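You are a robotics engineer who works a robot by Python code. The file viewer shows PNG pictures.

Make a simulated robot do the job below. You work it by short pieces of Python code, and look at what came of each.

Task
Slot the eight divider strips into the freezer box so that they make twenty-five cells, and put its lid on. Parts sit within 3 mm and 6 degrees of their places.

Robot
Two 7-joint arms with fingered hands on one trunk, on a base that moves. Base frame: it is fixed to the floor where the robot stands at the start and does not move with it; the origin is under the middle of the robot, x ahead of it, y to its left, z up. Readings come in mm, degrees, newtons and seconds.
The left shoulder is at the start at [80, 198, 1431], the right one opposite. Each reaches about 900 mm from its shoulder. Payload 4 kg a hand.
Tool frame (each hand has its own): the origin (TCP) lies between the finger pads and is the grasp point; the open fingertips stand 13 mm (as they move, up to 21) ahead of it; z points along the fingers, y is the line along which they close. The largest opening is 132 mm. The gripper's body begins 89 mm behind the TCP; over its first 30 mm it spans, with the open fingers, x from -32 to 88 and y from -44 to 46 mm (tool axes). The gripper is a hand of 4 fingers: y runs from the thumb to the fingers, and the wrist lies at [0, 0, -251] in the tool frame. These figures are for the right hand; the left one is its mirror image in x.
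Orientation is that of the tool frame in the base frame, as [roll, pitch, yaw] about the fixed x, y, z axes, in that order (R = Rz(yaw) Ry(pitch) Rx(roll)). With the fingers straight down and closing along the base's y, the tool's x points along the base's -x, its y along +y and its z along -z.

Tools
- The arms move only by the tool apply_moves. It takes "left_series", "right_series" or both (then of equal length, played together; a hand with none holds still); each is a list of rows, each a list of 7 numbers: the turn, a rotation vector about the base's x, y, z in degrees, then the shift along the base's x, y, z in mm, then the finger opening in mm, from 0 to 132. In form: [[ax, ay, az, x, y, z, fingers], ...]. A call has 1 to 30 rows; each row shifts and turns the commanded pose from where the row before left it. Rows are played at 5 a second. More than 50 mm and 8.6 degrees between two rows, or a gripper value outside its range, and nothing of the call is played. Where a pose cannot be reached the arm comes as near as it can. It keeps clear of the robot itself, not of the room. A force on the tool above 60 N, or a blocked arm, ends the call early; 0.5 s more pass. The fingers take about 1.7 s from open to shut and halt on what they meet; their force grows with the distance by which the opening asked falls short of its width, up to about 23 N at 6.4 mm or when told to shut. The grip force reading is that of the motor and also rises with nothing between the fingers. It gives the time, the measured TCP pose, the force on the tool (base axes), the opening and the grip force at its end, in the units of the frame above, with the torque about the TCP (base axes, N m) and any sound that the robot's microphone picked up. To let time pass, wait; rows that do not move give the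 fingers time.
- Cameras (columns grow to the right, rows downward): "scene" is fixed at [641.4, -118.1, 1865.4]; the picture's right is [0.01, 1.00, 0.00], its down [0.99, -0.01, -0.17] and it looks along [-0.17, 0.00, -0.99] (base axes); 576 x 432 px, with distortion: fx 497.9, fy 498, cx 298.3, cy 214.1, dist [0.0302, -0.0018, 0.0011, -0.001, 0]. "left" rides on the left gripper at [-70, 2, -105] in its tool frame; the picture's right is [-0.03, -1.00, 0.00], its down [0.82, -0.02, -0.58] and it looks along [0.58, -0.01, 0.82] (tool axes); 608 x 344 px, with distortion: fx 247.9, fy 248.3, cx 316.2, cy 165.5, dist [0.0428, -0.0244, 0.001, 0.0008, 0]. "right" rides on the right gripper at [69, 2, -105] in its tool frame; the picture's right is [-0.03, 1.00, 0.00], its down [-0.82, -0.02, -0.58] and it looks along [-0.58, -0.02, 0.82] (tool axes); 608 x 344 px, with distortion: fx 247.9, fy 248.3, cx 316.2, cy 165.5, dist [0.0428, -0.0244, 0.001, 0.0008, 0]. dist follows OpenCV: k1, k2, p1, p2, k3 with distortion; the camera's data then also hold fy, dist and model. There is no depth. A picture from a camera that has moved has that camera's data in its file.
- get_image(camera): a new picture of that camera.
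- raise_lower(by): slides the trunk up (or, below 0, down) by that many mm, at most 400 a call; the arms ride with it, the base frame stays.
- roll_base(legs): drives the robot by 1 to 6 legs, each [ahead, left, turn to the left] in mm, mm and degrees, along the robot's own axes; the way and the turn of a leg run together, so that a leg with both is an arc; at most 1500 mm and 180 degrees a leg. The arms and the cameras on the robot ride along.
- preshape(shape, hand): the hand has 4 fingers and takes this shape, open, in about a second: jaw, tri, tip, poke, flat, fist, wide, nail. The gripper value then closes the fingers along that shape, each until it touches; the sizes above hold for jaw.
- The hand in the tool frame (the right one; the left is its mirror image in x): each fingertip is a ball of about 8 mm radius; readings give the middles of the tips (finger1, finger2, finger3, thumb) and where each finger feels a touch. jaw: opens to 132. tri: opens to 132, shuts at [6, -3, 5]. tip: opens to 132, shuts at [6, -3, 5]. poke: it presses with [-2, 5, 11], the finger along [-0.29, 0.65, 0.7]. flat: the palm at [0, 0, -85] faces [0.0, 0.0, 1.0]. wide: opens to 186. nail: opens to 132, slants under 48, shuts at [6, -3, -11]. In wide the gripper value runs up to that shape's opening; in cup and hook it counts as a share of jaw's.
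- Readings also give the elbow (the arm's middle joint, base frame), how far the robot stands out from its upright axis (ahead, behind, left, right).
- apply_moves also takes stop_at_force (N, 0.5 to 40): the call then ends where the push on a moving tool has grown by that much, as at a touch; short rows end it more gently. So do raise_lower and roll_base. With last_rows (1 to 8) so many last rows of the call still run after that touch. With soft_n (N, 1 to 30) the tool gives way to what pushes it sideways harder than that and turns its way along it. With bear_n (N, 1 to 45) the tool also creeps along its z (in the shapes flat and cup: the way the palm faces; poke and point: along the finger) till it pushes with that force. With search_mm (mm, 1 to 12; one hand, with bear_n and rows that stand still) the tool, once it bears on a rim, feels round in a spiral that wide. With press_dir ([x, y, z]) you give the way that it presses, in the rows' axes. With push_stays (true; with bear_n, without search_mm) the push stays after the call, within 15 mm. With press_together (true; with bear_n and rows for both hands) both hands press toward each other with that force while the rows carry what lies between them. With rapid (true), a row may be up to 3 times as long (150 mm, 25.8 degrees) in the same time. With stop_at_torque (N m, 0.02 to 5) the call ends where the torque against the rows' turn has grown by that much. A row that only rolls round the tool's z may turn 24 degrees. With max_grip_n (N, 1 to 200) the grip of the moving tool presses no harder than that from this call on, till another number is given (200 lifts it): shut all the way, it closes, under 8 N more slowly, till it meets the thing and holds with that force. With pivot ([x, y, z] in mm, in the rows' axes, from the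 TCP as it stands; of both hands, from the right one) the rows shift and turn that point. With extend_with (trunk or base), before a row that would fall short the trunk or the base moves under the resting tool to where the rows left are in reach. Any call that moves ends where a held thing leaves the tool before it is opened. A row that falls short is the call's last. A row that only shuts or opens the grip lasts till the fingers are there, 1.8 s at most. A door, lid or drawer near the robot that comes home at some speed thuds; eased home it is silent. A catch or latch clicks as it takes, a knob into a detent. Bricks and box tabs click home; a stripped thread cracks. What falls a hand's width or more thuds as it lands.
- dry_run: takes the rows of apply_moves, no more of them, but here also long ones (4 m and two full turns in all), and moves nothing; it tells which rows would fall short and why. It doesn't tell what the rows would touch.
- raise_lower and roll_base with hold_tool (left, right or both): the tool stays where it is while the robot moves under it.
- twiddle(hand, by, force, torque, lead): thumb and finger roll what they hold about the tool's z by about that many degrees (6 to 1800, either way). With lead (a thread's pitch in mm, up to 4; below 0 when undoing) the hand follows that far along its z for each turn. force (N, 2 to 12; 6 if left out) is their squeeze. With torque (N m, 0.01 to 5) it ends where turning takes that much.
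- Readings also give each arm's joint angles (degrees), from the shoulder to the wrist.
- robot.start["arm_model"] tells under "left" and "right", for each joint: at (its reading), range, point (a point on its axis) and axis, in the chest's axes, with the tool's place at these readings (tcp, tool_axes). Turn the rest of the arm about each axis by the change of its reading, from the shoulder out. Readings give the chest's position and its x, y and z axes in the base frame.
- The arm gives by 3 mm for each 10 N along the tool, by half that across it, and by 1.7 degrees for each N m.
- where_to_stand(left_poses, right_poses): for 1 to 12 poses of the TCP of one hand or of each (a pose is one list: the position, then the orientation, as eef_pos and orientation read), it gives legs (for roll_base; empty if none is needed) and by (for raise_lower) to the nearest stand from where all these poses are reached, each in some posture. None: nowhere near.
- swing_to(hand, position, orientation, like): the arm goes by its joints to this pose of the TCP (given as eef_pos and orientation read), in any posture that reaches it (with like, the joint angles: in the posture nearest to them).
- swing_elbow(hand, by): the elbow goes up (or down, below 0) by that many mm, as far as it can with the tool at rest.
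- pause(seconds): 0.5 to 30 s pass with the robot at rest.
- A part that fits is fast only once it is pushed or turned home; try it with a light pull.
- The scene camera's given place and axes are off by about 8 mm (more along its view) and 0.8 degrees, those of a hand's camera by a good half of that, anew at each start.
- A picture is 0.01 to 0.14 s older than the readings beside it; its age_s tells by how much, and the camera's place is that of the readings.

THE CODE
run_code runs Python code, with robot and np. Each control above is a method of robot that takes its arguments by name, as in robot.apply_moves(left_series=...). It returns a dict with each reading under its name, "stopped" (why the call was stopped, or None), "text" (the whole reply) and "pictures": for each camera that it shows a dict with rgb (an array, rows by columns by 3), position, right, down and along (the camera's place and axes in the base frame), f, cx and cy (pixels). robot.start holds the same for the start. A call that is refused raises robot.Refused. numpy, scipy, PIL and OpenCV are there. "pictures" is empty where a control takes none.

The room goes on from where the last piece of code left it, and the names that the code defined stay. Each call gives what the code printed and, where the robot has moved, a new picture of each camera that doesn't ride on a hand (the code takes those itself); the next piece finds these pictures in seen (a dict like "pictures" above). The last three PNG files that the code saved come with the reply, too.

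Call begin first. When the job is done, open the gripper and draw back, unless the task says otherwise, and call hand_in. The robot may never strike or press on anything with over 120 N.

Request:
begin()

```text
The code runs in /workdir/runs/start0.
time: 0.0
left_eef_pos: [517.8, -22.3, 1044.9]
left_orientation: [-180.0, 0.0, 180.0]
left_wrist_force: [0.3, -0.4, -0.4]
left_ft_torque: [-0.04, 0.03, -0.02]
left_opening: 132.0
left_finger_force: 0.0
left_shape: jaw
left_fingertips: [[-17.8, 73.4, 4.6], [18.0, 74.2, 5.4], [17.8, -74.3, 5.6], [-17.7, -74.4, 4.7]]
left_joint angles: [-26.7, 15.8, 35.8, 65.1, 110.7, 158.6, -132.6]
left_elbow: [258.9, 108.5, 1195.4]
right_eef_pos: [314.7, -334.7, 1012.3]
right_orientation: [-180.0, 0.1, 179.9]
right_wrist_force: [0.0, -0.4, -0.4]
right_ft_torque: [0.0, 0.05, -0.01]
right_opening: 131.9
right_finger_force: 0.1
right_shape: jaw
right_fingertips: [[18.5, 74.2, 4.3], [-17.8, 74.4, 4.7], [-18.0, -74.2, 5.2], [18.4, -73.4, 4.8]]
right_joint angles: [30.3, -42.4, 63.2, 95.5, 67.9, -157.0, -52.4]
right_elbow: [65.6, -185.1, 1161.7]
trunk travel left (down, up): [-840.0, 0.0]
robot x, y, heading: [1.0, -0.3, -0.2]
stands out: [613.0, 275.0, 288.0, 418.0]
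chest position: [3.0, -2.3, 1430.0]
chest axes: [[1.0, 0.0, -0.0017], [0.0, 1.0, 0.0008], [0.0017, -0.0008, 1.0]]
at 0 s; pictures: scene
```

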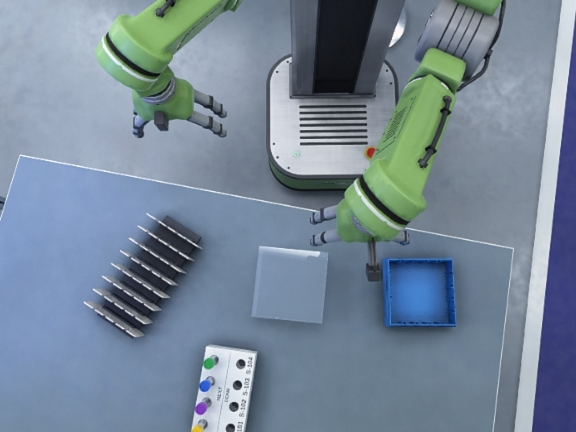

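```python
from PIL import Image
import cv2, json
print(robot.start.keys())
def save(p, name, s=2, crop=None):
    im = Image.fromarray(p['rgb'])
    if crop: im = im.crop(crop)
    im = im.resize((int(im.width*s), int(im.height*s)), Image.BICUBIC)
    im.save(name)
for c in ['scene','left','right']:
    r = robot.get_image(camera=c)
    print(c, r.keys())
    p = r['pictures'][c]
    print({k:v for k,v in p.items() if k!='rgb'})
    save(p, c+'.png', 2.5 if c=='scene' else 2)
print(robot.start['arm_model'])
```

```text
dict_keys(['stopped', 'text', 'time', 'left_eef_pos', 'left_orientation', 'left_wrist_force', 'left_ft_torque', 'left_opening', 'left_finger_force', 'left_shape', 'left_fingertips', 'left_joint angles', 'left_elbow', 'right_eef_pos', 'right_orientation', 'right_wrist_force', 'right_ft_torque', 'right_opening', 'right_finger_force', 'right_shape', 'right_fingertips', 'right_joint angles', 'right_elbow', 'trunk travel left (down, up)', 'robot x, y, heading', 'stands out', 'chest position', 'chest axes', 'pictures', 'arm_model'])
scene dict_keys(['stopped', 'text', 'taken', 'pictures'])
{'position': array([ 641.4, -118.1, 1865.4]), 'right': array([0.0123, 0.9999, 0.    ]), 'down': array([ 0.9859, -0.0122, -0.167 ]), 'along': array([-0.167 ,  0.0021, -0.9859]), 'f': 497.9, 'cx': 298.3, 'cy': 214.1, 'fy': 498.0, 'dist': array([ 0.0302, -0.0018,  0.0011, -0.001 ,  0.    ]), 'model': 'radial', 'age_s': 0.111}
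left dict_keys(['stopped', 'text', 'taken', 'pictures'])
{'position': array([ 586.5,  -21. , 1149.3]), 'right': array([ 2.400e-02, -9.997e-01, -6.000e-04]), 'down': array([-0.815 , -0.02  ,  0.5791]), 'along': array([-0.579 , -0.0134, -0.8153]), 'f': 247.9, 'cx': 316.2, 'cy': 165.5, 'fy': 248.3, 'dist': array([ 0.0428, -0.0244,  0.001 ,  0.0008,  0.    ]), 'model': 'radial', 'age_s': 0.12}
right dict_keys(['stopped', 'text', 'taken', 'pictures'])
{'position': array([ 246. , -332.7, 1117.4]), 'right': array([ 2.440e-02,  9.997e-01, -4.000e-04]), 'down': array([ 0.8161, -0.0197,  0.5775]), 'along': array([ 0.5773, -0.0145, -0.8163]), 'f': 247.9, 'cx': 316.2, 'cy': 165.5, 'fy': 248.3, 'dist': array([ 0.0428, -0.0244,  0.001 ,  0.0008,  0.    ]), 'model': 'radial', 'age_s': 0.116}
{'left': {'at': [-26.67, 15.77, 35.81, 65.08, 110.68, 158.6, -132.64], 'range': [[-107.0, 107.0], [-66.0, 124.0], [-26.0, 95.0], [2.0, 147.0], [-164.0, 164.0], [-164.0, 164.0], [-172.0, 172.0]], 'point': [[77.4, 198.8, 100.2], [77.6, 198.7, 0.1], [118.6, 178.1, -161.4], [256.4, 108.9, -237.3], [348.8, 62.5, -225.5], [514.3, -20.6, -132.0], [514.5, -20.7, -202.0]], 'axis': [[-0.0017, 0.0008, 1.0], [-0.4488, -0.8936, 0.0], [-0.4488, -0.8936, 0.0], [-0.4488, -0.8936, 0.0], [-0.7978, 0.4007, -0.4504], [-0.5879, 0.6375, 0.498], [-0.0026, 0.0011, 1.0]], 'slides': [False, False, False, False, False, False, False], 'tcp': [514.9, -20.9, -383.3], 'tool_axes': [[-1.0, -0.0001, -0.0025], [-0.0001, 1.0, -0.0011], [0.0026, -0.0011, -1.0]]}, 'right': {'at': [30.32, -42.39, 63.17, 95.51, 67.91, -157.03, -52.4], 'range': [[-107.0, 107.0], [-66.0, 124.0], [-26.0, 95.0], [2.0, 147.0], [-164.0, 164.0], [-164.0, 164.0], [-172.0, 172.0]], 'point': [[77.4, -196.3, 100.5], [77.6, -196.4, 0.4], [-20.0, -139.3, -123.8], [60.8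, -186.5, -267.9], [150.1, -238.7, -256.8], [310.6, -332.5, -164.5], [310.9, -332.7, -234.5]], 'axis': [[0.0017, -0.0008, -1.0], [-0.5048, -0.8633, -0.0001], [-0.5048, -0.8633, -0.0001], [-0.5048, -0.8633, -0.0001], [0.7733, -0.4522, 0.4445], [0.5303, -0.6872, -0.4965], [0.0044, -0.002, -1.0]], 'slides': [False, False, False, False, False, False, False], 'tcp': [311.7, -333.1, -415.9], 'tool_axes': [[-1.0, 0.0003, -0.0044], [0.0003, 1.0, -0.002], [0.0044, -0.002, -1.0]]}}
at 0 s; pictures: scene.png, left.png, right.png
```

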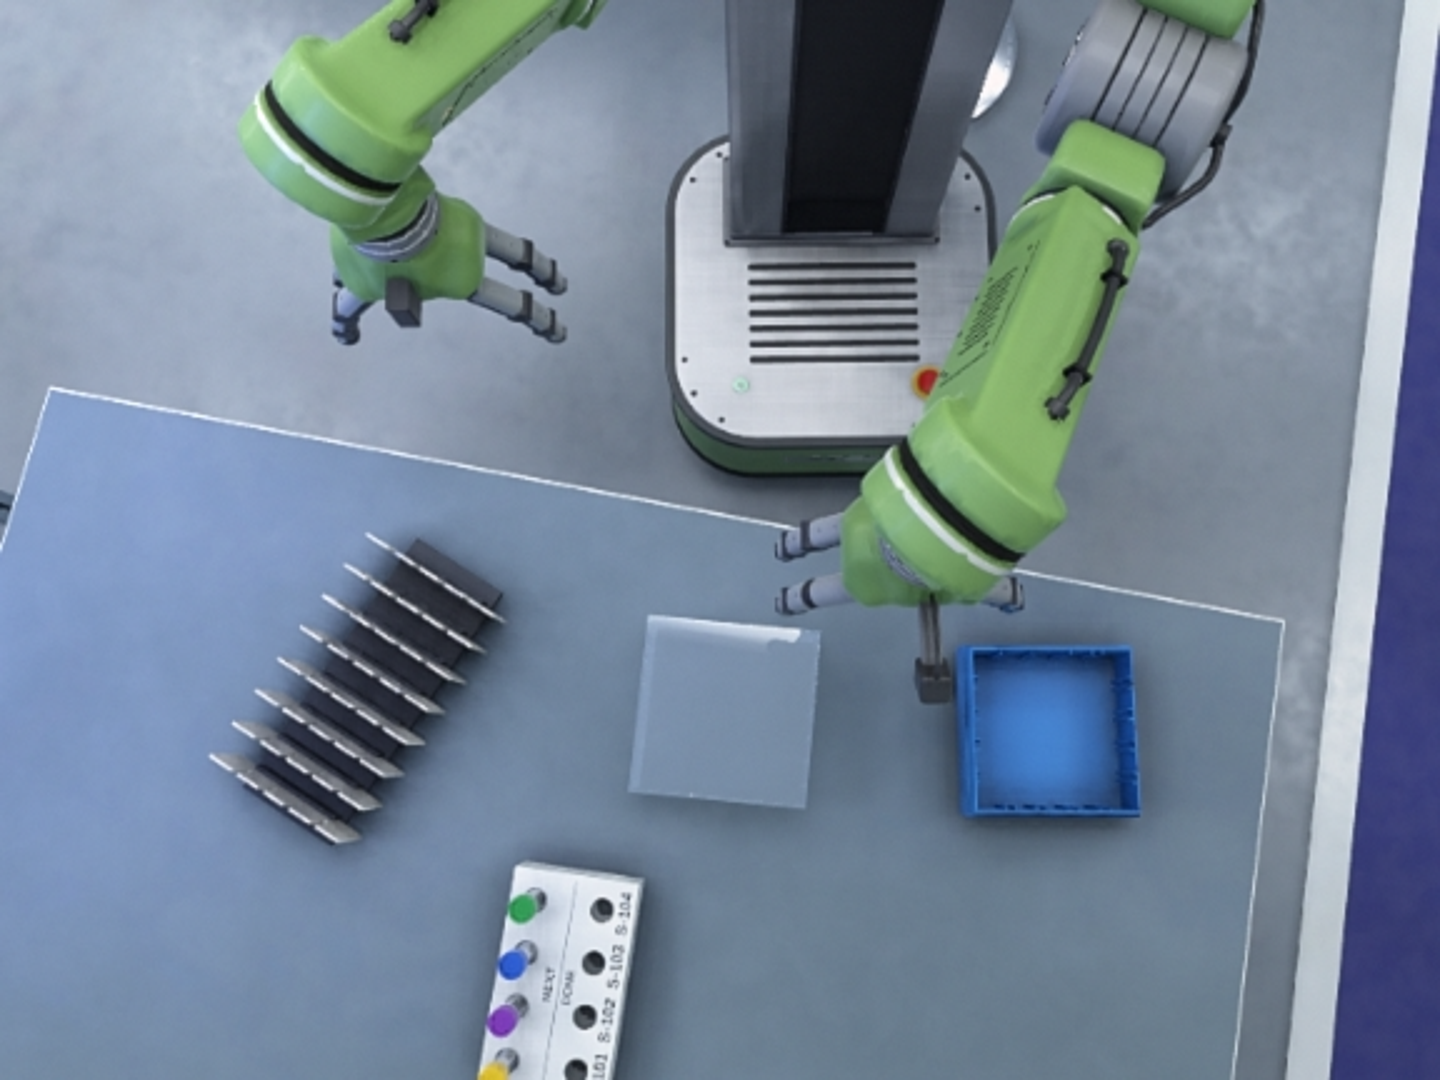

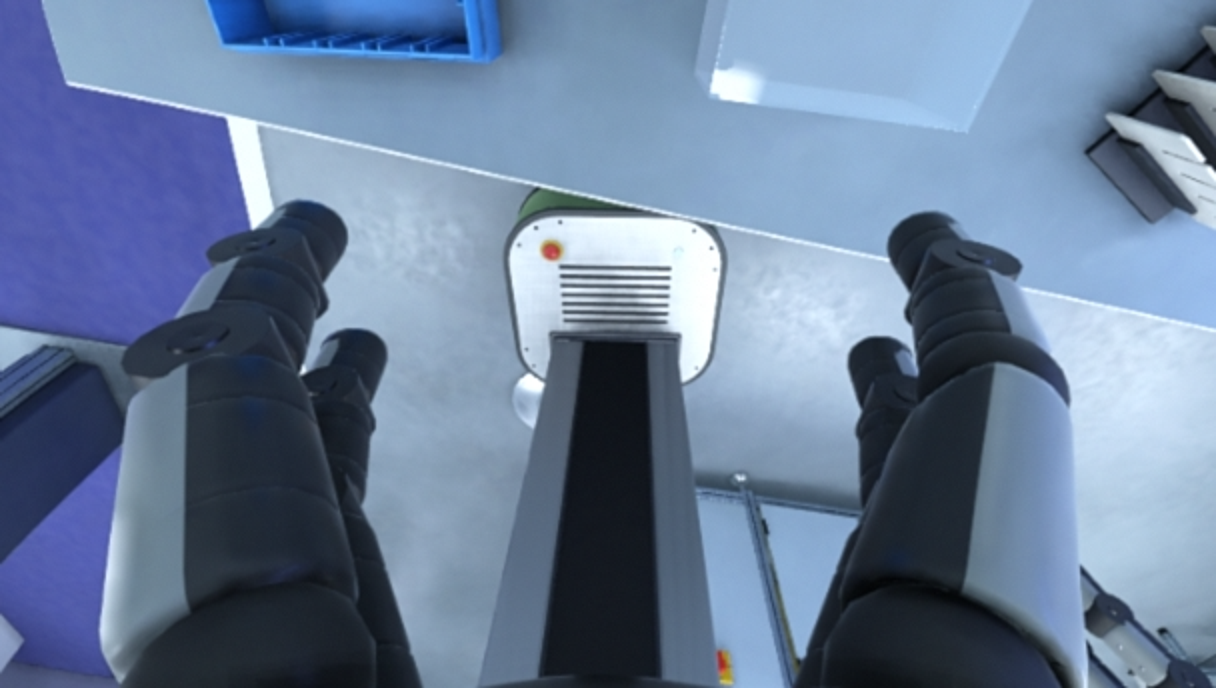

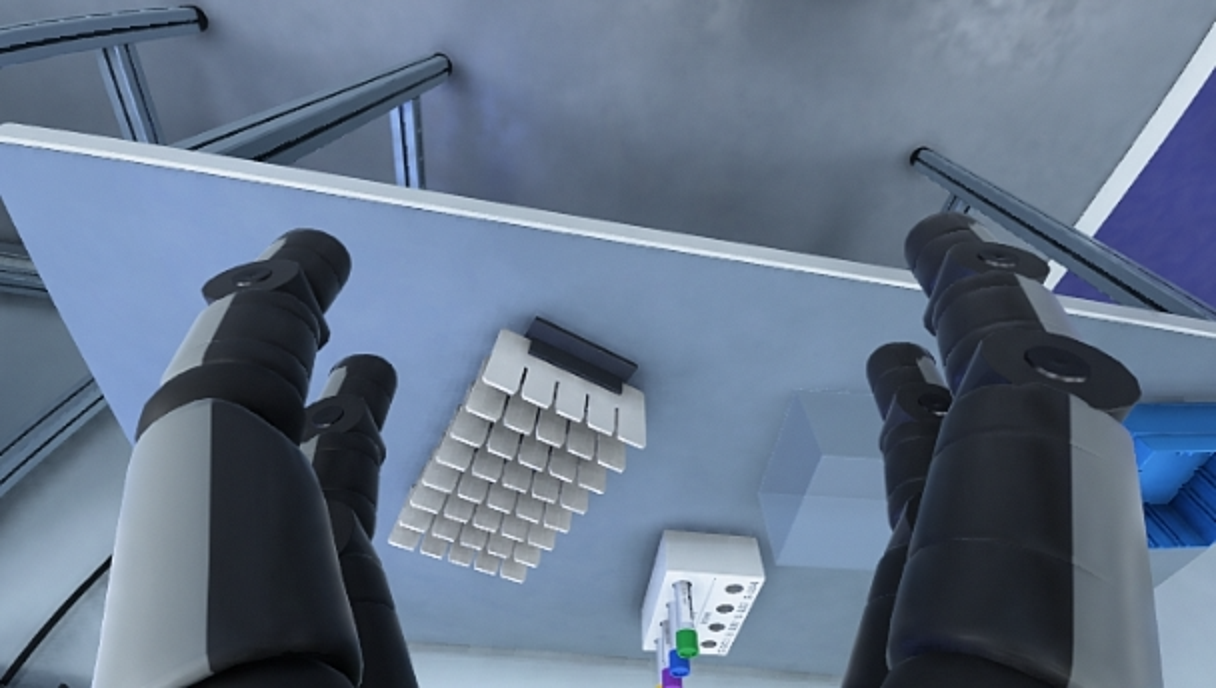

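```python
from scipy.spatial.transform import Rotation as Rot
np.set_printoptions(precision=2, suppress=True)
def camK(p):
    return np.array([[p['f'],0,p['cx']],[0,p.get('fy',p['f']),p['cy']],[0,0,1.]])
def camR(p):
    R=np.array([p['right'],p['down'],p['along']],float)
    U,S,Vt=np.linalg.svd(R); return U@Vt
def ray(p,uv):
    uv=np.array(uv,float).reshape(-1,1,2)
    n=cv2.undistortPoints(uv,camK(p),np.array(p['dist'],float)).reshape(-1,2)
    d=np.c_[n,np.ones(len(n))]@camR(p)
    return d/np.linalg.norm(d,axis=1)[:,None]
def onz(p,uv,z):
    d=ray(p,uv); o=np.array(p['position'],float)
    return o+d*((z-o[2])/d[:,2])[:,None]
def proj(p,X):
    X=np.array(X,float).reshape(-1,3)
    Xc=(X-np.array(p['position']))@camR(p).T
    uv,_=cv2.projectPoints(Xc,np.zeros(3),np.zeros(3),camK(p),np.array(p['dist'],float))
    return uv.reshape(-1,2)
def tri(obs):
    A=np.zeros((3,3));b=np.zeros(3)
    for p,uv in obs:
        d=ray(p,uv)[0];M=np.eye(3)-np.outer(d,d);A+=M;b+=M@np.array(p['position'])
    X=np.linalg.solve(A,b)
    return X,[ (proj(p,X)[0]-np.array(uv)) for p,uv in obs]
def pic(c): return robot.get_image(camera=c)['pictures'][c]
S0=pic('scene');L0=pic('left');R0=pic('right')
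save(S0,'a.png',7,(70,200,220,350))
save(R0,'b.png',7,(180,145,340,305))
save(S0,'c.png',6,(240,230,470,345))
```

```text
at 0 s; pictures: a.png, b.png, c.png
```

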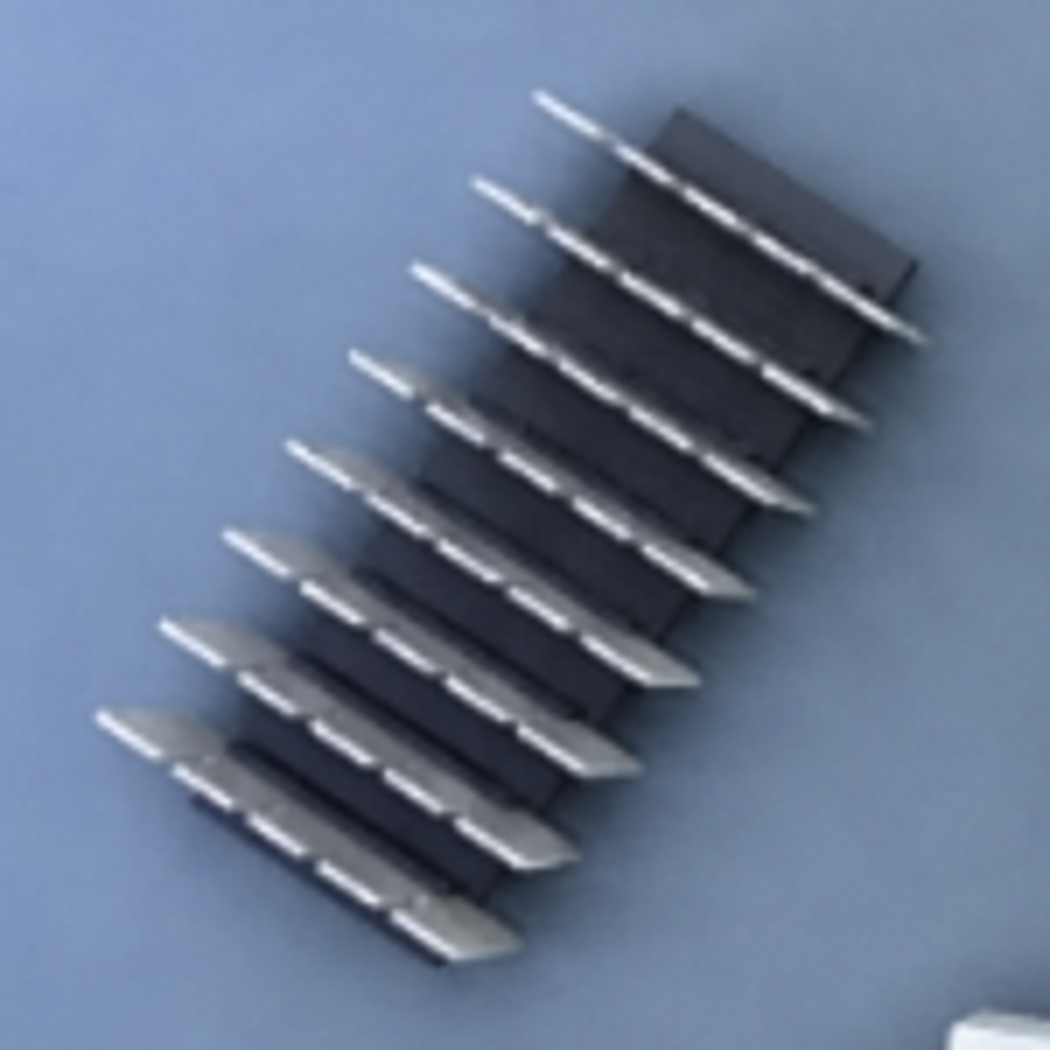

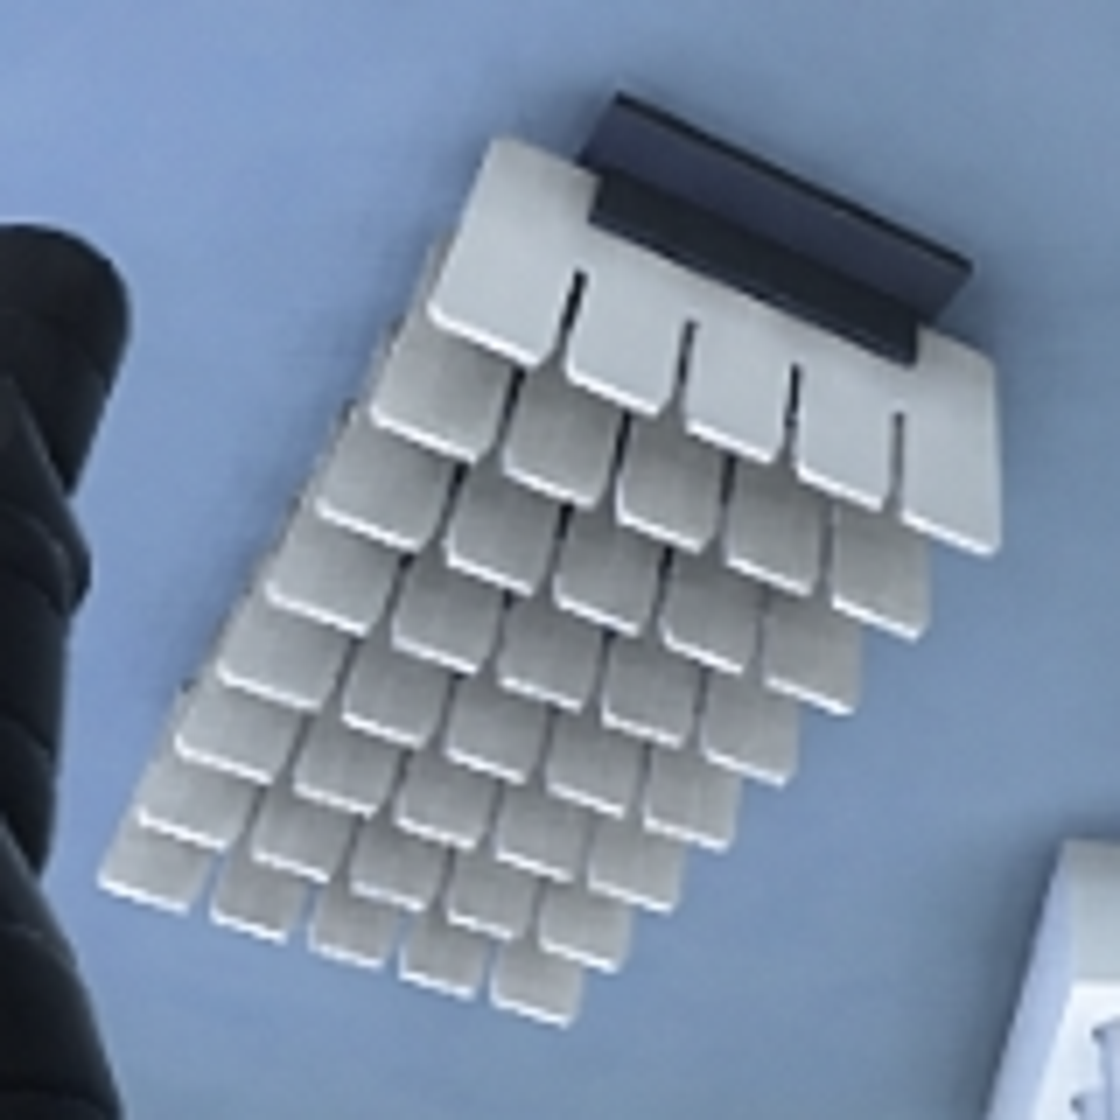

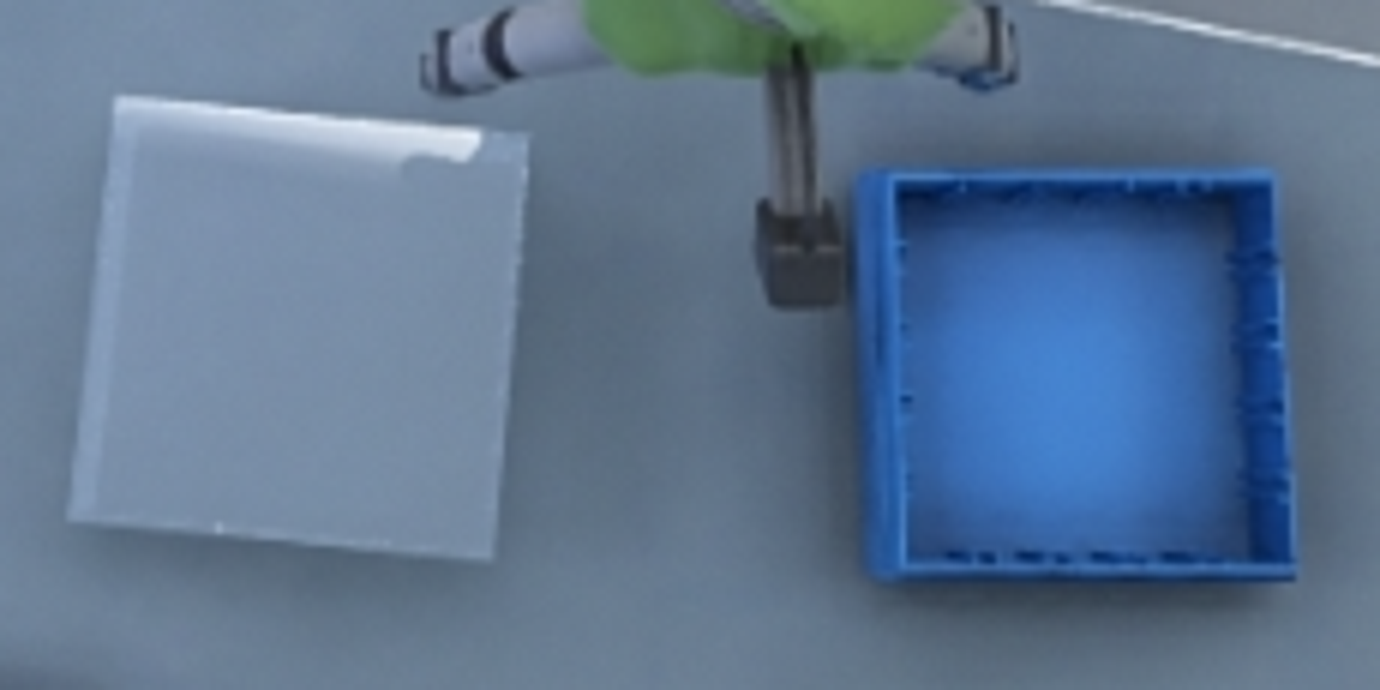

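```python
def cz(uv,s,o): return (np.array(uv,float)+.5)/s-.5+np.array(o)
a=lambda uv:cz(uv,7,(70,200)); b=lambda uv:cz(uv,7,(180,145)); c=lambda uv:cz(uv,6,(240,230))
for n,(u,v) in dict(s1L=((533,92),(428,312)),s8L=((96,713),(98,882)),s8R=((460,961),(572,1026)),s4L=((349,353),(264,594)),s4R=((712,594),(786,786)),base1=((681,108),(617,95)),base2=((917,261),(972,266))).items():
    print(n,tri([(S0,a(u)),(R0,b(v))]))
l=lambda uv:cz(uv,2,(0,0))
print('lid',tri([(S0,c((528,133))),(L0,l((711,96)))]))
print('lid',tri([(S0,c((116,97))),(L0,l((968,131)))]))
print('box',tri([(S0,c((1274,172))),(L0,l((222,46)))]))
print('table corner',tri([(S0,cz((1283,622),2.5,(0,0))),(L0,l((68,85)))]))
print('table corner',tri([(S0,cz((50,389),2.5,(0,0))),(R0,l((0,125)))]))
```

```text
s1L (array([ 463.38, -433.81,  860.47]), [array([-3.2 , -0.44]), array([ 4.84, -0.67])])
s8L (array([ 638.65, -546.94,  866.58]), [array([-3.71, -0.88]), array([ 4.53, -0.88])])
s8R (array([ 709.49, -441.85,  866.39]), [array([-3.35, -0.12]), array([ 3.33, -0.9 ])])
s4L (array([ 538.69, -482.52,  863.89]), [array([-3.48, -0.71]), array([ 4.8 , -0.74])])
s4R (array([ 610.34, -376.47,  863.22]), [array([-3.25,  0.14]), array([ 3.66, -0.94])])
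base1 (array([ 458.06, -407.98,  793.5 ]), [array([-2.79, -0.04]), array([ 3.75, -0.65])])
base2 (array([ 507.95, -331.61,  794.7 ]), [array([-1.89,  0.34]), array([ 2.33, -0.66])])
lid (array([548.5 , -58.57, 906.38]), [array([ 0.96, -2.48]), array([ 2.74, -5.97])])
lid (array([ 531.3 , -193.61,  881.08]), [array([ 0.64, -3.04]), array([ 3.52, -6.38])])
box (array([556.99, 196.03, 845.35]), [array([-0.53, -3.33]), array([-3.34, -7.43])])
table corner (array([531.19, 341.36, 797.4 ]), [array([-0.99, -4.38]), array([-4.76, -7.87])])
table corner (array([ 313.04, -738.79,  780.73]), [array([-1.43, -1.53]), array([4.24, 1.66])])
at 0 s; pictures: none, as the robot has not moved
```

```python
import time
def eul(R): return Rot.from_matrix(R).as_euler('xyz',degrees=True)
def Rof(e): return Rot.from_euler('xyz',e,degrees=True).as_matrix()
def Rdown(yaw): return Rof([180,0,yaw])
def Raxes(x,z):
    z=np.array(z,float);z/=np.linalg.norm(z);x=np.array(x,float);x-=z*(x@z);x/=np.linalg.norm(x)
    return np.c_[x,np.cross(z,x),z]
rp=[[499,-381,860,180,0,236],[674,-494,860,180,0,236],[674,-494,960,180,0,236],[622,170,860,180,0,180],[622,170,960,180,0,180],[660,130,860,180,0,270],[660,130,960,180,0,270]]
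lp=[[660,130,860,180,0,270],[660,130,960,180,0,270],[622,170,860,180,0,0],[622,90,960,180,0,0],[600,-125,850,180,0,0]]
print(robot.where_to_stand(right_poses=rp)['text'])
print(robot.where_to_stand(left_poses=lp)['text'])
print(robot.where_to_stand(right_poses=rp,left_poses=lp)['text'])
```

```text
legs: [[75.0, -150.0, 0.0], [0.0, 0.0, 60.0]]
by: -200.0
legs: [[150.0, -75.0, 0.0]]
by: -100.0
legs: None
by: None
at 0 s; pictures: scene
```

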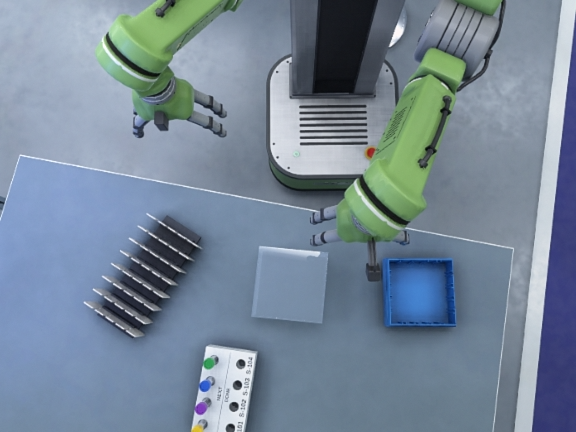

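```python
from scipy.optimize import least_squares
AM=robot.start['arm_model']
def rotm(ax,deg):
    ax=np.array(ax,float);ax/=np.linalg.norm(ax);t=np.radians(deg);K=np.array([[0,-ax[2],ax[1]],[ax[2],0,-ax[0]],[-ax[1],ax[0],0]])
    return np.eye(3)+np.sin(t)*K+(1-np.cos(t))*K@K
def fk(h,q,pts=False):
    m=AM[h];R=np.eye(3);t=np.zeros(3);P=[]
    for i in range(7):
        Ri=rotm(m['axis'][i],q[i]-m['at'][i]);p=np.array(m['point'][i])
        P.append(R@p+t)
        t=R@(p-Ri@p)+t;R=R@Ri
    X=R@np.array(m['tcp'])+t;Rt=R@np.array(m['tool_axes']).T
    return (X,Rt,P) if pts else (X,Rt)
def ik(h,X,R,chest=(0,0,1430),head=0,q0=None,n=6,seed=0):
    m=AM[h];lo,hi=np.array(m['range']).T
    Rc=rotm([0,0,1],head);Xc=Rc.T@(np.array(X,float)-np.array(chest));Rcc=Rc.T@R
    rng=np.random.default_rng(seed);out=[]
    def f(q):
        x,r=fk(h,q)
        return np.r_[x-Xc,Rot.from_matrix(r@Rcc.T).as_rotvec()*200,0.3*((q-(lo+hi)/2)/((hi-lo)/2))**3]
    for k in range(n):
        qq=np.array(q0 if q0 is not None else m['at'],float) if k==0 else lo+(hi-lo)*rng.uniform(.1,.9,7)
        s=least_squares(f,np.clip(qq,lo+.1,hi-.1),bounds=(lo,hi),max_nfev=60)
        out.append((np.linalg.norm(s.fun[:6]),s.x,np.min(np.r_[s.x-lo,hi-s.x])))
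    return out
t0=time.time()
for h in ['left','right']:
    print(fk(h,np.zeros(7),True))
for ch in [(100,-100,1430),(150,-100,1330),(200,-100,1330),(200,-100,1430),(200,-50,1380)]:
    print(ch)
    for h,ps in (('right',rp),('left',lp)):
        for p in ps:
            o=ik(h,p[:3],Rof(p[3:]),ch,n=1)[0]
            print('  ',h,p,round(o[0],1),o[1].round(0))
print(time.time()-t0)
```

```text
(array([  79.11,  198.  , -892.22]), array([[-0.,  1.,  0.],
       [ 1.,  0., -0.],
       [-0.,  0., -1.]]), [array([ 77.4, 198.8, 100.2]), array([ 77.61, 198.72,   0.1 ]), array([  77.84,  198.57, -167.79]), array([ 114.17,  198.43, -335.78]), array([  78.3 ,  198.35, -433.47]), array([  78.66,  198.11, -640.92]), array([  78.79,  198.08, -710.92])])
(array([  78.9 , -197.09, -892.1 ]), array([[ 0.,  1.,  0.],
       [ 1., -0., -0.],
       [-0.,  0., -1.]]), [array([  77.4, -196.3,  100.5]), array([  77.61, -196.38,    0.4 ]), array([  77.79, -196.51, -167.56]), array([ 114.13, -196.63, -335.49]), array([  78.25, -196.7 , -433.14]), array([  78.56, -196.81, -640.7 ]), array([  78.63, -196.92, -710.7 ])])
(100, -100, 1430)
   right [499, -381, 860, 180, 0, 236] 0.0 [  15.  -19.   35.   79.   39. -117. -122.]
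   right [674, -494, 860, 180, 0, 236] 0.0 [  22.   36.    6.   39.   30.  -97. -138.]
   right [674, -494, 960, 180, 0, 236] 0.0 [  22.   24.   31.   42.   41. -120. -127.]
   right [622, 170, 860, 180, 0, 180] 49.3 [-46.  62. -12.  19.  19. -69. -25.]
   right [622, 170, 960, 180, 0, 180] 21.7 [-46.  71. -12.  19.  25. -86. -18.]
   right [660, 130, 860, 180, 0, 270] 49.0 [ -42.   62.  -12.   19.   19.  -69. -120.]
   right [660, 130, 960, 180, 0, 270] 21.4 [ -41.   71.  -12.   19.   25.  -86. -113.]
   left [660, 130, 860, 180, 0, 270] 0.0 [  4.  21.  10.  58. 145. 109. -39.]
   left [660, 130, 960, 180, 0, 270] 0.0 [  4.  14.  27.  64. 131. 133. -53.]
   left [622, 170, 860, 180, 0, 0] 0.0 [  9.  16.   6.  72. 142. 115.  43.]
   left [622, 90, 960, 180, 0, 0] 0.0 [ -1.  11.  18.  81. 123. 144.  34.]
   left [600, -125, 850, 180, 0, 0] 0.0 [-28.  20.   9.  59. 146. 107.  84.]
(150, -100, 1330)
   right [499, -381, 860, 180, 0, 236] 0.0 [  17.  -38.   56.   91.   53. -139. -110.]
   right [674, -494, 860, 180, 0, 236] 0.0 [  24.    9.   44.   47.   44. -125. -126.]
   right [674, -494, 960, 180, 0, 236] 0.0 [  24.    5.   68.   35.   53. -139. -117.]
   right [622, 170, 860, 180, 0, 180] 1.2 [-50.  70. -12.  19.  27. -92. -13.]
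   right [622, 170, 960, 180, 0, 180] 0.0 [ -50.   54.   12.   34.   43. -124.    3.]
   right [660, 130, 860, 180, 0, 270] 0.0 [ -45.   64.   -6.   23.   29.  -96. -106.]
   right [660, 130, 960, 180, 0, 270] 0.0 [ -45.   52.   14.   35.   44. -125.  -91.]
   left [660, 130, 860, 180, 0, 270] 0.0 [  4.  -4.  47.  62. 131. 134. -54.]
   left [660, 130, 960, 180, 0, 270] 0.0 [  4. -10.  75.  47. 120. 148. -64.]
   left [622, 170, 860, 180, 0, 0] 0.0 [ 10.  -9.  43.  74. 126. 140.  26.]
   left [622, 90, 960, 180, 0, 0] 0.0 [ -1. -21.  79.  57. 115. 154.  26.]
   left [600, -125, 850, 180, 0, 0] 0.0 [-31.   8.  19.  82. 125. 142.  66.]
(200, -100, 1330)
   right [499, -381, 860, 180, 0, 236] 0.0 [  21.  -42.   47.  105.   55. -142. -112.]
   right [674, -494, 860, 180, 0, 236] 0.0 [  27.   -5.   56.   52.   45. -128. -127.]
   right [674, -494, 960, 180, 0, 236] 0.0 [  27.   -8.   75.   44.   58. -146. -114.]
   right [622, 170, 860, 180, 0, 180] 0.0 [ -54.   44.   10.   37.   36. -111.   -0.]
   right [622, 170, 960, 180, 0, 180] 0.0 [ -54.   38.   33.   32.   47. -129.   10.]
   right [660, 130, 860, 180, 0, 270] 0.0 [ -48.   41.   13.   39.   37. -113.  -95.]
   right [660, 130, 960, 180, 0, 270] 0.0 [ -48.   35.   37.   32.   47. -130.  -85.]
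   left [660, 130, 860, 180, 0, 270] 0.0 [  5. -18.  55.  69. 129. 135. -55.]
   left [660, 130, 960, 180, 0, 270] 0.0 [  5. -24.  80.  59. 114. 155. -71.]
   left [622, 170, 860, 180, 0, 0] 0.0 [ 12. -17.  42.  86. 122. 145.  20.]
   left [622, 90, 960, 180, 0, 0] 0.0 [ -1. -34.  82.  68. 110. 159.  22.]
   left [600, -125, 850, 180, 0, 0] 0.0 [-35.  -3.  27.  87. 123. 145.  67.]
(200, -100, 1430)
   right [499, -381, 860, 180, 0, 236] 0.0 [  21.  -26.   15.  108.   41. -120. -126.]
   right [674, -494, 860, 180, 0, 236] 0.0 [  27.   12.   12.   70.   38. -115. -134.]
   right [674, -494, 960, 180, 0, 236] 0.0 [  27.   -5.   56.   52.   45. -128. -127.]
   right [622, 170, 860, 180, 0, 180] 10.0 [-54.  61. -12.  19.  22. -77. -15.]
   right [622, 170, 960, 180, 0, 180] 0.0 [ -54.   44.   10.   37.   36. -111.   -0.]
   right [660, 130, 860, 180, 0, 270] 5.8 [ -48.   61.  -12.   19.   22.  -78. -110.]
   right [660, 130, 960, 180, 0, 270] 0.0 [ -48.   41.   13.   39.   37. -113.  -95.]
   left [660, 130, 860, 180, 0, 270] 0.0 [  5.  -0.  15.  83. 139. 120. -46.]
   left [660, 130, 960, 180, 0, 270] 0.0 [  5. -18.  55.  69. 129. 135. -55.]
   left [622, 170, 860, 180, 0, 0] 0.0 [ 12.  -4.  11.  92. 138. 123.  36.]
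   left [622, 90, 960, 180, 0, 0] 0.0 [ -1. -23.  51.  81. 125. 141.  37.]
   left [600, -125, 850, 180, 0, 0] 0.0 [-35.   3.  11.  81. 141. 117.  85.]
(200, -50, 1380)
   right [499, -381, 860, 180, 0, 236] 0.0 [  31.  -30.   31.  104.   49. -133. -129.]
   right [674, -494, 860, 180, 0, 236] 0.0 [  32.    9.   29.   59.   41. -121. -137.]
   right [674, -494, 960, 180, 0, 236] 0.0 [  32.    0.   60.   46.   50. -135. -128.]
   right [622, 170, 860, 180, 0, 180] 0.0 [ -50.   31.   18.   41.   35. -108.   -5.]
   right [622, 170, 960, 180, 0, 180] 0.0 [ -50.   23.   44.   33.   44. -125.    4.]
   right [660, 130, 860, 180, 0, 270] 0.0 [ -45.   30.   18.   42.   35. -109. -100.]
   right [660, 130, 960, 180, 0, 270] 0.0 [ -45.   21.   45.   34.   44. -125.  -91.]
   left [660, 130, 860, 180, 0, 270] 0.0 [ -3.  -4.  23.  86. 131. 133. -46.]
   left [660, 130, 960, 180, 0, 270] 0.0 [ -3. -21.  67.  65. 122. 145. -55.]
   left [622, 170, 860, 180, 0, 0] 0.0 [  4.  -7.  17.  98. 128. 137.  34.]
   left [622, 90, 960, 180, 0, 0] 0.0 [-10. -30.  70.  72. 120. 147.  40.]
   left [600, -125, 850, 180, 0, 0] 0.0 [-40.  11.   6.  86. 133. 130.  83.]
9.054296016693115
at 0 s; pictures: none, as the robot has not moved
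```

```python
print('base front floor',onz(S0,[cz((830,476),2.5,(0,0))],30), 'base top front',onz(S0,[cz((830,440),2.5,(0,0))],250))
print('feet',onz(R0,[l((915,155)),l((1216,320)),l((447,65)),l((200,15)),l((410,100)),l((120,45))],20))
print('table edge',onz(S0,[cz((50,389),2.5,(0,0)),cz((1283,622),2.5,(0,0))],795))
ch=(190,-70,1380)
for P in [(600,-70,1100),(550,-70,1050),(650,-70,1100)]:
  for xdir in [(1,0,0),(-1,0,0),(0,0,1),(0,0,-1)]:
    o=ik('right',np.array(P)+[0,-20,0],Raxes(xdir,(0,1,0)),ch,n=3)
    o2=ik('left',np.array(P)+[0,20,0],Raxes(xdir,(0,-1,0)),ch,n=3)
    print(P,xdir)
    for oo in (o,o2):
        print('    ',[(round(e,1),q.round(0).tolist()) for e,q,m in oo if e<2][:3])
```

```text
base front floor [[240.33  12.81  30.  ]] base top front [[239.33  -1.72 250.  ]]
feet [[  574.06   262.62    20.  ]
 [ 1019.94  1176.97    20.  ]
 [  378.12  -698.99    20.  ]
 [  285.68 -1136.01    20.  ]
 [  438.76  -788.79    20.  ]
 [  327.26 -1316.91    20.  ]]
table edge [[ 320.87 -727.26  795.  ]
 [ 540.37  343.69  795.  ]]
(600, -70, 1100) (1, 0, 0)
     [(np.float64(0.0), [13.0, -5.0, 10.0, 101.0, -132.0, 128.0, -119.0])]
     [(np.float64(0.0), [12.0, -10.0, 20.0, 95.0, 139.0, -128.0, -29.0])]
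(600, -70, 1100) (-1, 0, 0)
     [(np.float64(0.0), [13.0, -29.0, 59.0, 66.0, 137.0, -129.0, -38.0])]
     [(np.float64(0.0), [12.0, -5.0, 10.0, 101.0, -132.0, 127.0, -119.0])]
(600, -70, 1100) (0, 0, 1)
     [(np.float64(0.0), [13.0, -29.0, 58.0, 66.0, 137.0, -129.0, 52.0])]
     []
(600, -70, 1100) (0, 0, -1)
     [(np.float64(0.0), [13.0, -12.0, 23.0, 93.0, 139.0, -128.0, -119.0])]
     []
(550, -70, 1050) (1, 0, 0)
     [(np.float64(0.0), [15.0, -13.0, 8.0, 102.0, -137.0, 132.0, -131.0])]
     [(np.float64(0.0), [14.0, -17.0, 16.0, 98.0, 140.0, -132.0, -35.0])]
(550, -70, 1050) (-1, 0, 0)
     [(np.float64(0.0), [15.0, -34.0, 50.0, 73.0, 138.0, -132.0, -42.0])]
     [(np.float64(0.0), [14.0, -13.0, 8.0, 102.0, -136.0, 132.0, -130.0])]
(550, -70, 1050) (0, 0, 1)
     [(np.float64(0.0), [15.0, -34.0, 51.0, 73.0, 138.0, -132.0, 48.0])]
     []
(550, -70, 1050) (0, 0, -1)
     [(np.float64(0.0), [15.0, -30.0, 42.0, 80.0, 139.0, -132.0, -130.0])]
     []
(650, -70, 1100) (1, 0, 0)
     [(np.float64(0.0), [11.0, 3.0, 10.0, 91.0, -131.0, 126.0, -119.0])]
     [(np.float64(0.0), [11.0, -6.0, 30.0, 78.0, 136.0, -125.0, -34.0])]
(650, -70, 1100) (-1, 0, 0)
     [(np.float64(0.0), [11.0, -17.0, 55.0, 57.0, 136.0, -126.0, -40.0])]
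     [(np.float64(0.0), [11.0, 3.0, 10.0, 91.0, -131.0, 125.0, -119.0])]
(650, -70, 1100) (0, 0, 1)
     [(np.float64(0.0), [11.0, -17.0, 55.0, 57.0, 135.0, -126.0, 49.0])]
     []
(650, -70, 1100) (0, 0, -1)
     [(np.float64(0.0), [11.0, -8.0, 34.0, 75.0, 136.0, -126.0, -125.0])]
     []
at 0 s; pictures: none, as the robot has not moved
```

```python
ST=dict(robot.start)
def upd(r):
    global LAST
    LAST=r
    for k,v in r.items():
        if k not in('pictures','text'): ST[k]=v
    if r.get('stopped'): print('STOPPED:',r['stopped'])
    return r
def pose(h): return np.array(ST[h+'_eef_pos'],float),Rof(ST[h+'_orientation'])
def show(h):
    print(h,'pos',np.array(ST[h+'_eef_pos']),'ori',np.array(ST[h+'_orientation']),'F',np.array(ST[h+'_wrist_force']),'T',np.array(ST[h+'_ft_torque']),'open',ST[h+'_opening'],'grip',ST[h+'_finger_force'],'q',np.round(ST[h+'_joint angles']))
OP={'left':132.,'right':132.}
def rows_to(h,X=None,R=None,op=None,step=40,astep=7,n=None,frm=None):
    x0,R0_=pose(h) if frm is None else frm
    d=np.zeros(3) if X is None else np.array(X,float)-x0
    rv=np.zeros(3) if R is None else np.degrees(Rot.from_matrix(R@R0_.T).as_rotvec())
    if n is None: n=max(1,int(np.ceil(max(np.linalg.norm(d)/step,np.linalg.norm(rv)/astep))))
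    o=OP[h] if op is None else op
    return [list(rv/n)+list(d/n)+[float(o)] for i in range(n)]
def play(h,rows,**kw):
    for i in range(0,len(rows),30):
        r=upd(robot.apply_moves(**{h+'_series':[[float(v) for v in w] for w in rows[i:i+30]]},**kw))
        OP[h]=rows[min(i+29,len(rows)-1)][6]
        if r.get('stopped'): break
    return r
def goto(h,X=None,R=None,op=None,step=40,astep=7,**kw):
    return play(h,rows_to(h,X,R,op,step,astep),**kw)
def chestT():
    return np.array(ST['chest position'],float),np.array(ST['chest axes'],float).T
def fkw(h,q):
    c_,Rc=chestT();x,R=fk(h,q);return c_+Rc@x,Rc@R
def swingq(h,q):
    x,R=fkw(h,q)
    return upd(robot.swing_to(hand=h,position=[float(v) for v in x],orientation=[float(v) for v in eul(R)],like=[float(v) for v in q]))
for yaw in (180,270,0,90):
    o=ik('left',(620,130,960),Rdown(yaw),ch,q0=[0,-10,60,60,49,-129,0],n=1)[0];print(yaw,o)
o=ik('left',(520,100,1050),Rdown(270),(3,-2,1430),q0=[0,-10,60,60,49,-129,0],n=1)[0];print(o)
qa=np.array(ST['left_joint angles']);qb=o[1]
for t in np.linspace(0,1,7):
    q=qa+(qb-qa)*t;x,R=fkw('left',q);print(q.round(0),x,R[:,2])
```

```text
180 (np.float64(0.0007159716547587378), array([   0.23,  -32.92,   77.39,   64.69,   54.41, -140.68,  144.21]), np.float64(17.60636762213295))
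270 (np.float64(0.00039891715403073407), array([   0.24,  -30.06,   71.86,   69.47,   57.76, -145.05, -122.45]), np.float64(18.949665639362706))
0 (np.float64(0.0004774422953087467), array([   0.23,  -31.13,   73.87,   67.78,   56.52, -143.46,  -33.68]), np.float64(20.538713193677665))
90 (np.float64(0.00047918256470025567), array([   0.22,  -31.13,   73.91,   67.73,   56.49, -143.42,   56.3 ]), np.float64(20.58325986249423))
(np.float64(0.0003344037638341077), array([ -12.4 ,   -6.27,   73.32,   42.76,   55.44, -142.02, -112.15]), np.float64(21.681941184915544))
[ -27.   16.   36.   65.  111.  159. -133.] [ 517.29  -23.29 1046.09] [ 0. -0. -1.]
[ -24.   12.   42.   61.  101.  108. -129.] [ 666.45  122.26 1133.43] [ 0.58  0.5  -0.65]
[ -22.    8.   48.   58.   92.   58. -126.] [ 751.2   123.85 1308.26] [0.91 0.42 0.05]
[ -20.    5.   55.   54.   83.    8. -122.] [ 750.11   -8.03 1396.43] [ 0.9  -0.19  0.4 ]
[ -17.    1.   61.   50.   74.  -42. -119.] [ 689.69 -129.47 1310.99] [ 0.66 -0.75  0.06]
[ -15.   -3.   67.   46.   65.  -92. -116.] [ 603.43  -95.04 1136.53] [ 0.32 -0.7  -0.64]
[ -12.   -6.   73.   43.   55. -142. -112.] [ 519.35  100.   1049.2 ] [-0.  0. -1.]
at 0 s; pictures: none, as the robot has not moved
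```

```python
for t in (1/6,2/6,3/6+.02,4/6,5/6,1):
    q=qa+(qb-qa)*t
    try:
        swingq('left',q); show('left')
    except robot.Refused as e:
        print('refused',e);break
print(LAST['text'])
```

```text
left pos [ 666.9  121.9 1133.1] ori [134.7  22.8 151.7] F [0.4 1.1 0.5] T [ 0.   -0.01  0.01] open 132.0 grip 0.1 q [ -24.   13.   40.   64.  101.  109. -130.]
left pos [ 749.9  125.2 1311.7] ori [ 87.4   9.6 114.7] F [ 0.4  0.5 -0.4] T [0.02 0.01 0.03] open 132.0 grip 0.0 q [ -22.    8.   48.   59.   93.   59. -127.]
left pos [ 744.   -25.2 1397.2] ori [ 61.5 -34.6  90.1] F [ 0.4 -0.7 -0.2] T [ 0.   -0.01 -0.03] open 132.0 grip 0.1 q [ -19.    3.   57.   53.   85.    2. -125.]
left pos [ 687.8 -128.6 1313.9] ori [ 77.2 -73.5  53.4] F [ 0.   0.6 -0.4] T [-0.04  0.02  0.01] open 132.0 grip 0.0 q [ -17.    0.   62.   50.   74.  -42. -119.]
left pos [ 603.2  -92.8 1136.6] ori [-173.8  -50.   -73.4] F [0.2 0.4 0. ] T [-0.01  0.    0.  ] open 132.0 grip 0.1 q [ -15.   -4.   68.   46.   65.  -92. -116.]
left pos [ 519.   102.1 1049.8] ori [-179.9    0.2  -89.9] F [-0.5  0.1 -0.8] T [-0.01 -0.01  0.  ] open 132.0 grip 0.1 q [ -12.   -8.   76.   41.   54. -141. -113.]
time: 10.5
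left_eef_pos: [519.0, 102.1, 1049.8]
left_orientation: [-179.9, 0.2, -89.9]
left_wrist_force: [-0.5, 0.1, -0.8]
left_ft_torque: [-0.01, -0.01, 0.0]
left_opening: 132.0
left_finger_force: 0.1
left_shape: jaw
left_fingertips: [[-17.8, 73.4, 4.6], [18.0, 74.2, 5.4], [17.8, -74.3, 5.6], [-17.7, -74.4, 4.7]]
left_joint angles: [-12.4, -7.8, 76.4, 40.8, 54.3, -140.7, -113.1]
left_elbow: [226.1, 164.9, 1235.8]
right_eef_pos: [314.7, -334.2, 1012.7]
right_orientation: [-180.0, 0.0, 179.9]
right_wrist_force: [-0.1, 0.8, -0.4]
right_ft_torque: [-0.02, 0.02, 0.0]
right_opening: 131.9
right_finger_force: 0.0
right_shape: jaw
right_fingertips: [[18.5, 74.2, 4.3], [-17.8, 74.4, 4.7], [-18.0, -74.2, 5.2], [18.4, -73.4, 4.8]]
right_joint angles: [30.3, -42.6, 63.9, 95.1, 68.2, -157.4, -52.0]
right_elbow: [64.1, -185.2, 1161.0]
trunk travel left (down, up): [-840.0, 0.0]
robot x, y, heading: [1.0, -0.3, -0.2]
stands out: [601.0, 275.0, 278.0, 417.0]
chest position: [2.3, -0.0, 1428.8]
chest axes: [[1.0, 0.0, -0.0015], [0.0, 1.0, 0.0005], [0.0015, -0.0005, 1.0]]
at 10 s; pictures: scene
```

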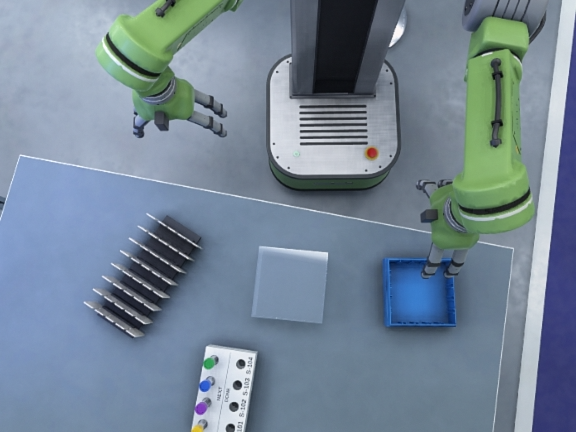

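```python
S1=seen['scene']
upd(robot.roll_base(legs=[[185,-70,0]]))
print(ST['robot x, y, heading'])
upd(robot.raise_lower(by=-50))
show('left');show('right');print(ST['chest position'])
goto('left',(620,130,1000),Rdown(360-45))
goto('left',(620,130,1000),Rdown(0))
goto('right',(560,-440,980),Rdown(236))
show('left');show('right');print(ST['chest position'])
pl=pic('left');pr=pic('right');save(pl,'a.png');save(pr,'b.png')
```

```text
[186.1, -69.1, 0.0]
left pos [ 701.6   30.2 1001.7] ori [179.8   0.1 -90.1] F [ 0.  -0.8 -0.1] T [-0.01 -0.01  0.  ] open 132.0 grip 0.2 q [ -12.   -7.   76.   40.   54. -141. -113.]
right pos [ 498.1 -405.2  963.3] ori [180.    0.  179.9] F [-0.3  0.2  0.4] T [ 0.02 -0.01  0.03] open 131.9 grip 0.0 q [  30.  -42.   64.   95.   68. -157.  -52.]
[184.6, -70.8, 1381.1]
STOPPED: stopped in row 7 (right hand): the arm was blocked (arm near the robot's body); the commanded pose is now the measured one
STOPPED: stopped in row 2 (right hand): the arm was blocked (arm near the robot's body); the commanded pose is now the measured one
left pos [631.1 114.7 999.9] ori [-179.7    0.   -52.3] F [ 0.  -0.4  0. ] T [0.01 0.02 0.02] open 132.0 grip 0.0 q [  -2.  -30.   80.   61.   58. -145.  -82.]
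right pos [ 558.5 -438.2  981. ] ori [ 180.     0.1 -124.1] F [ 0.  -0.1 -1.2] T [ 0.03 -0.01  0.01] open 131.9 grip 0.1 q [  30.  -31.   70.   74.   61. -149. -114.]
[183.1, -70.5, 1397.7]
at 19 s; pictures: scene, a.png, b.png
```

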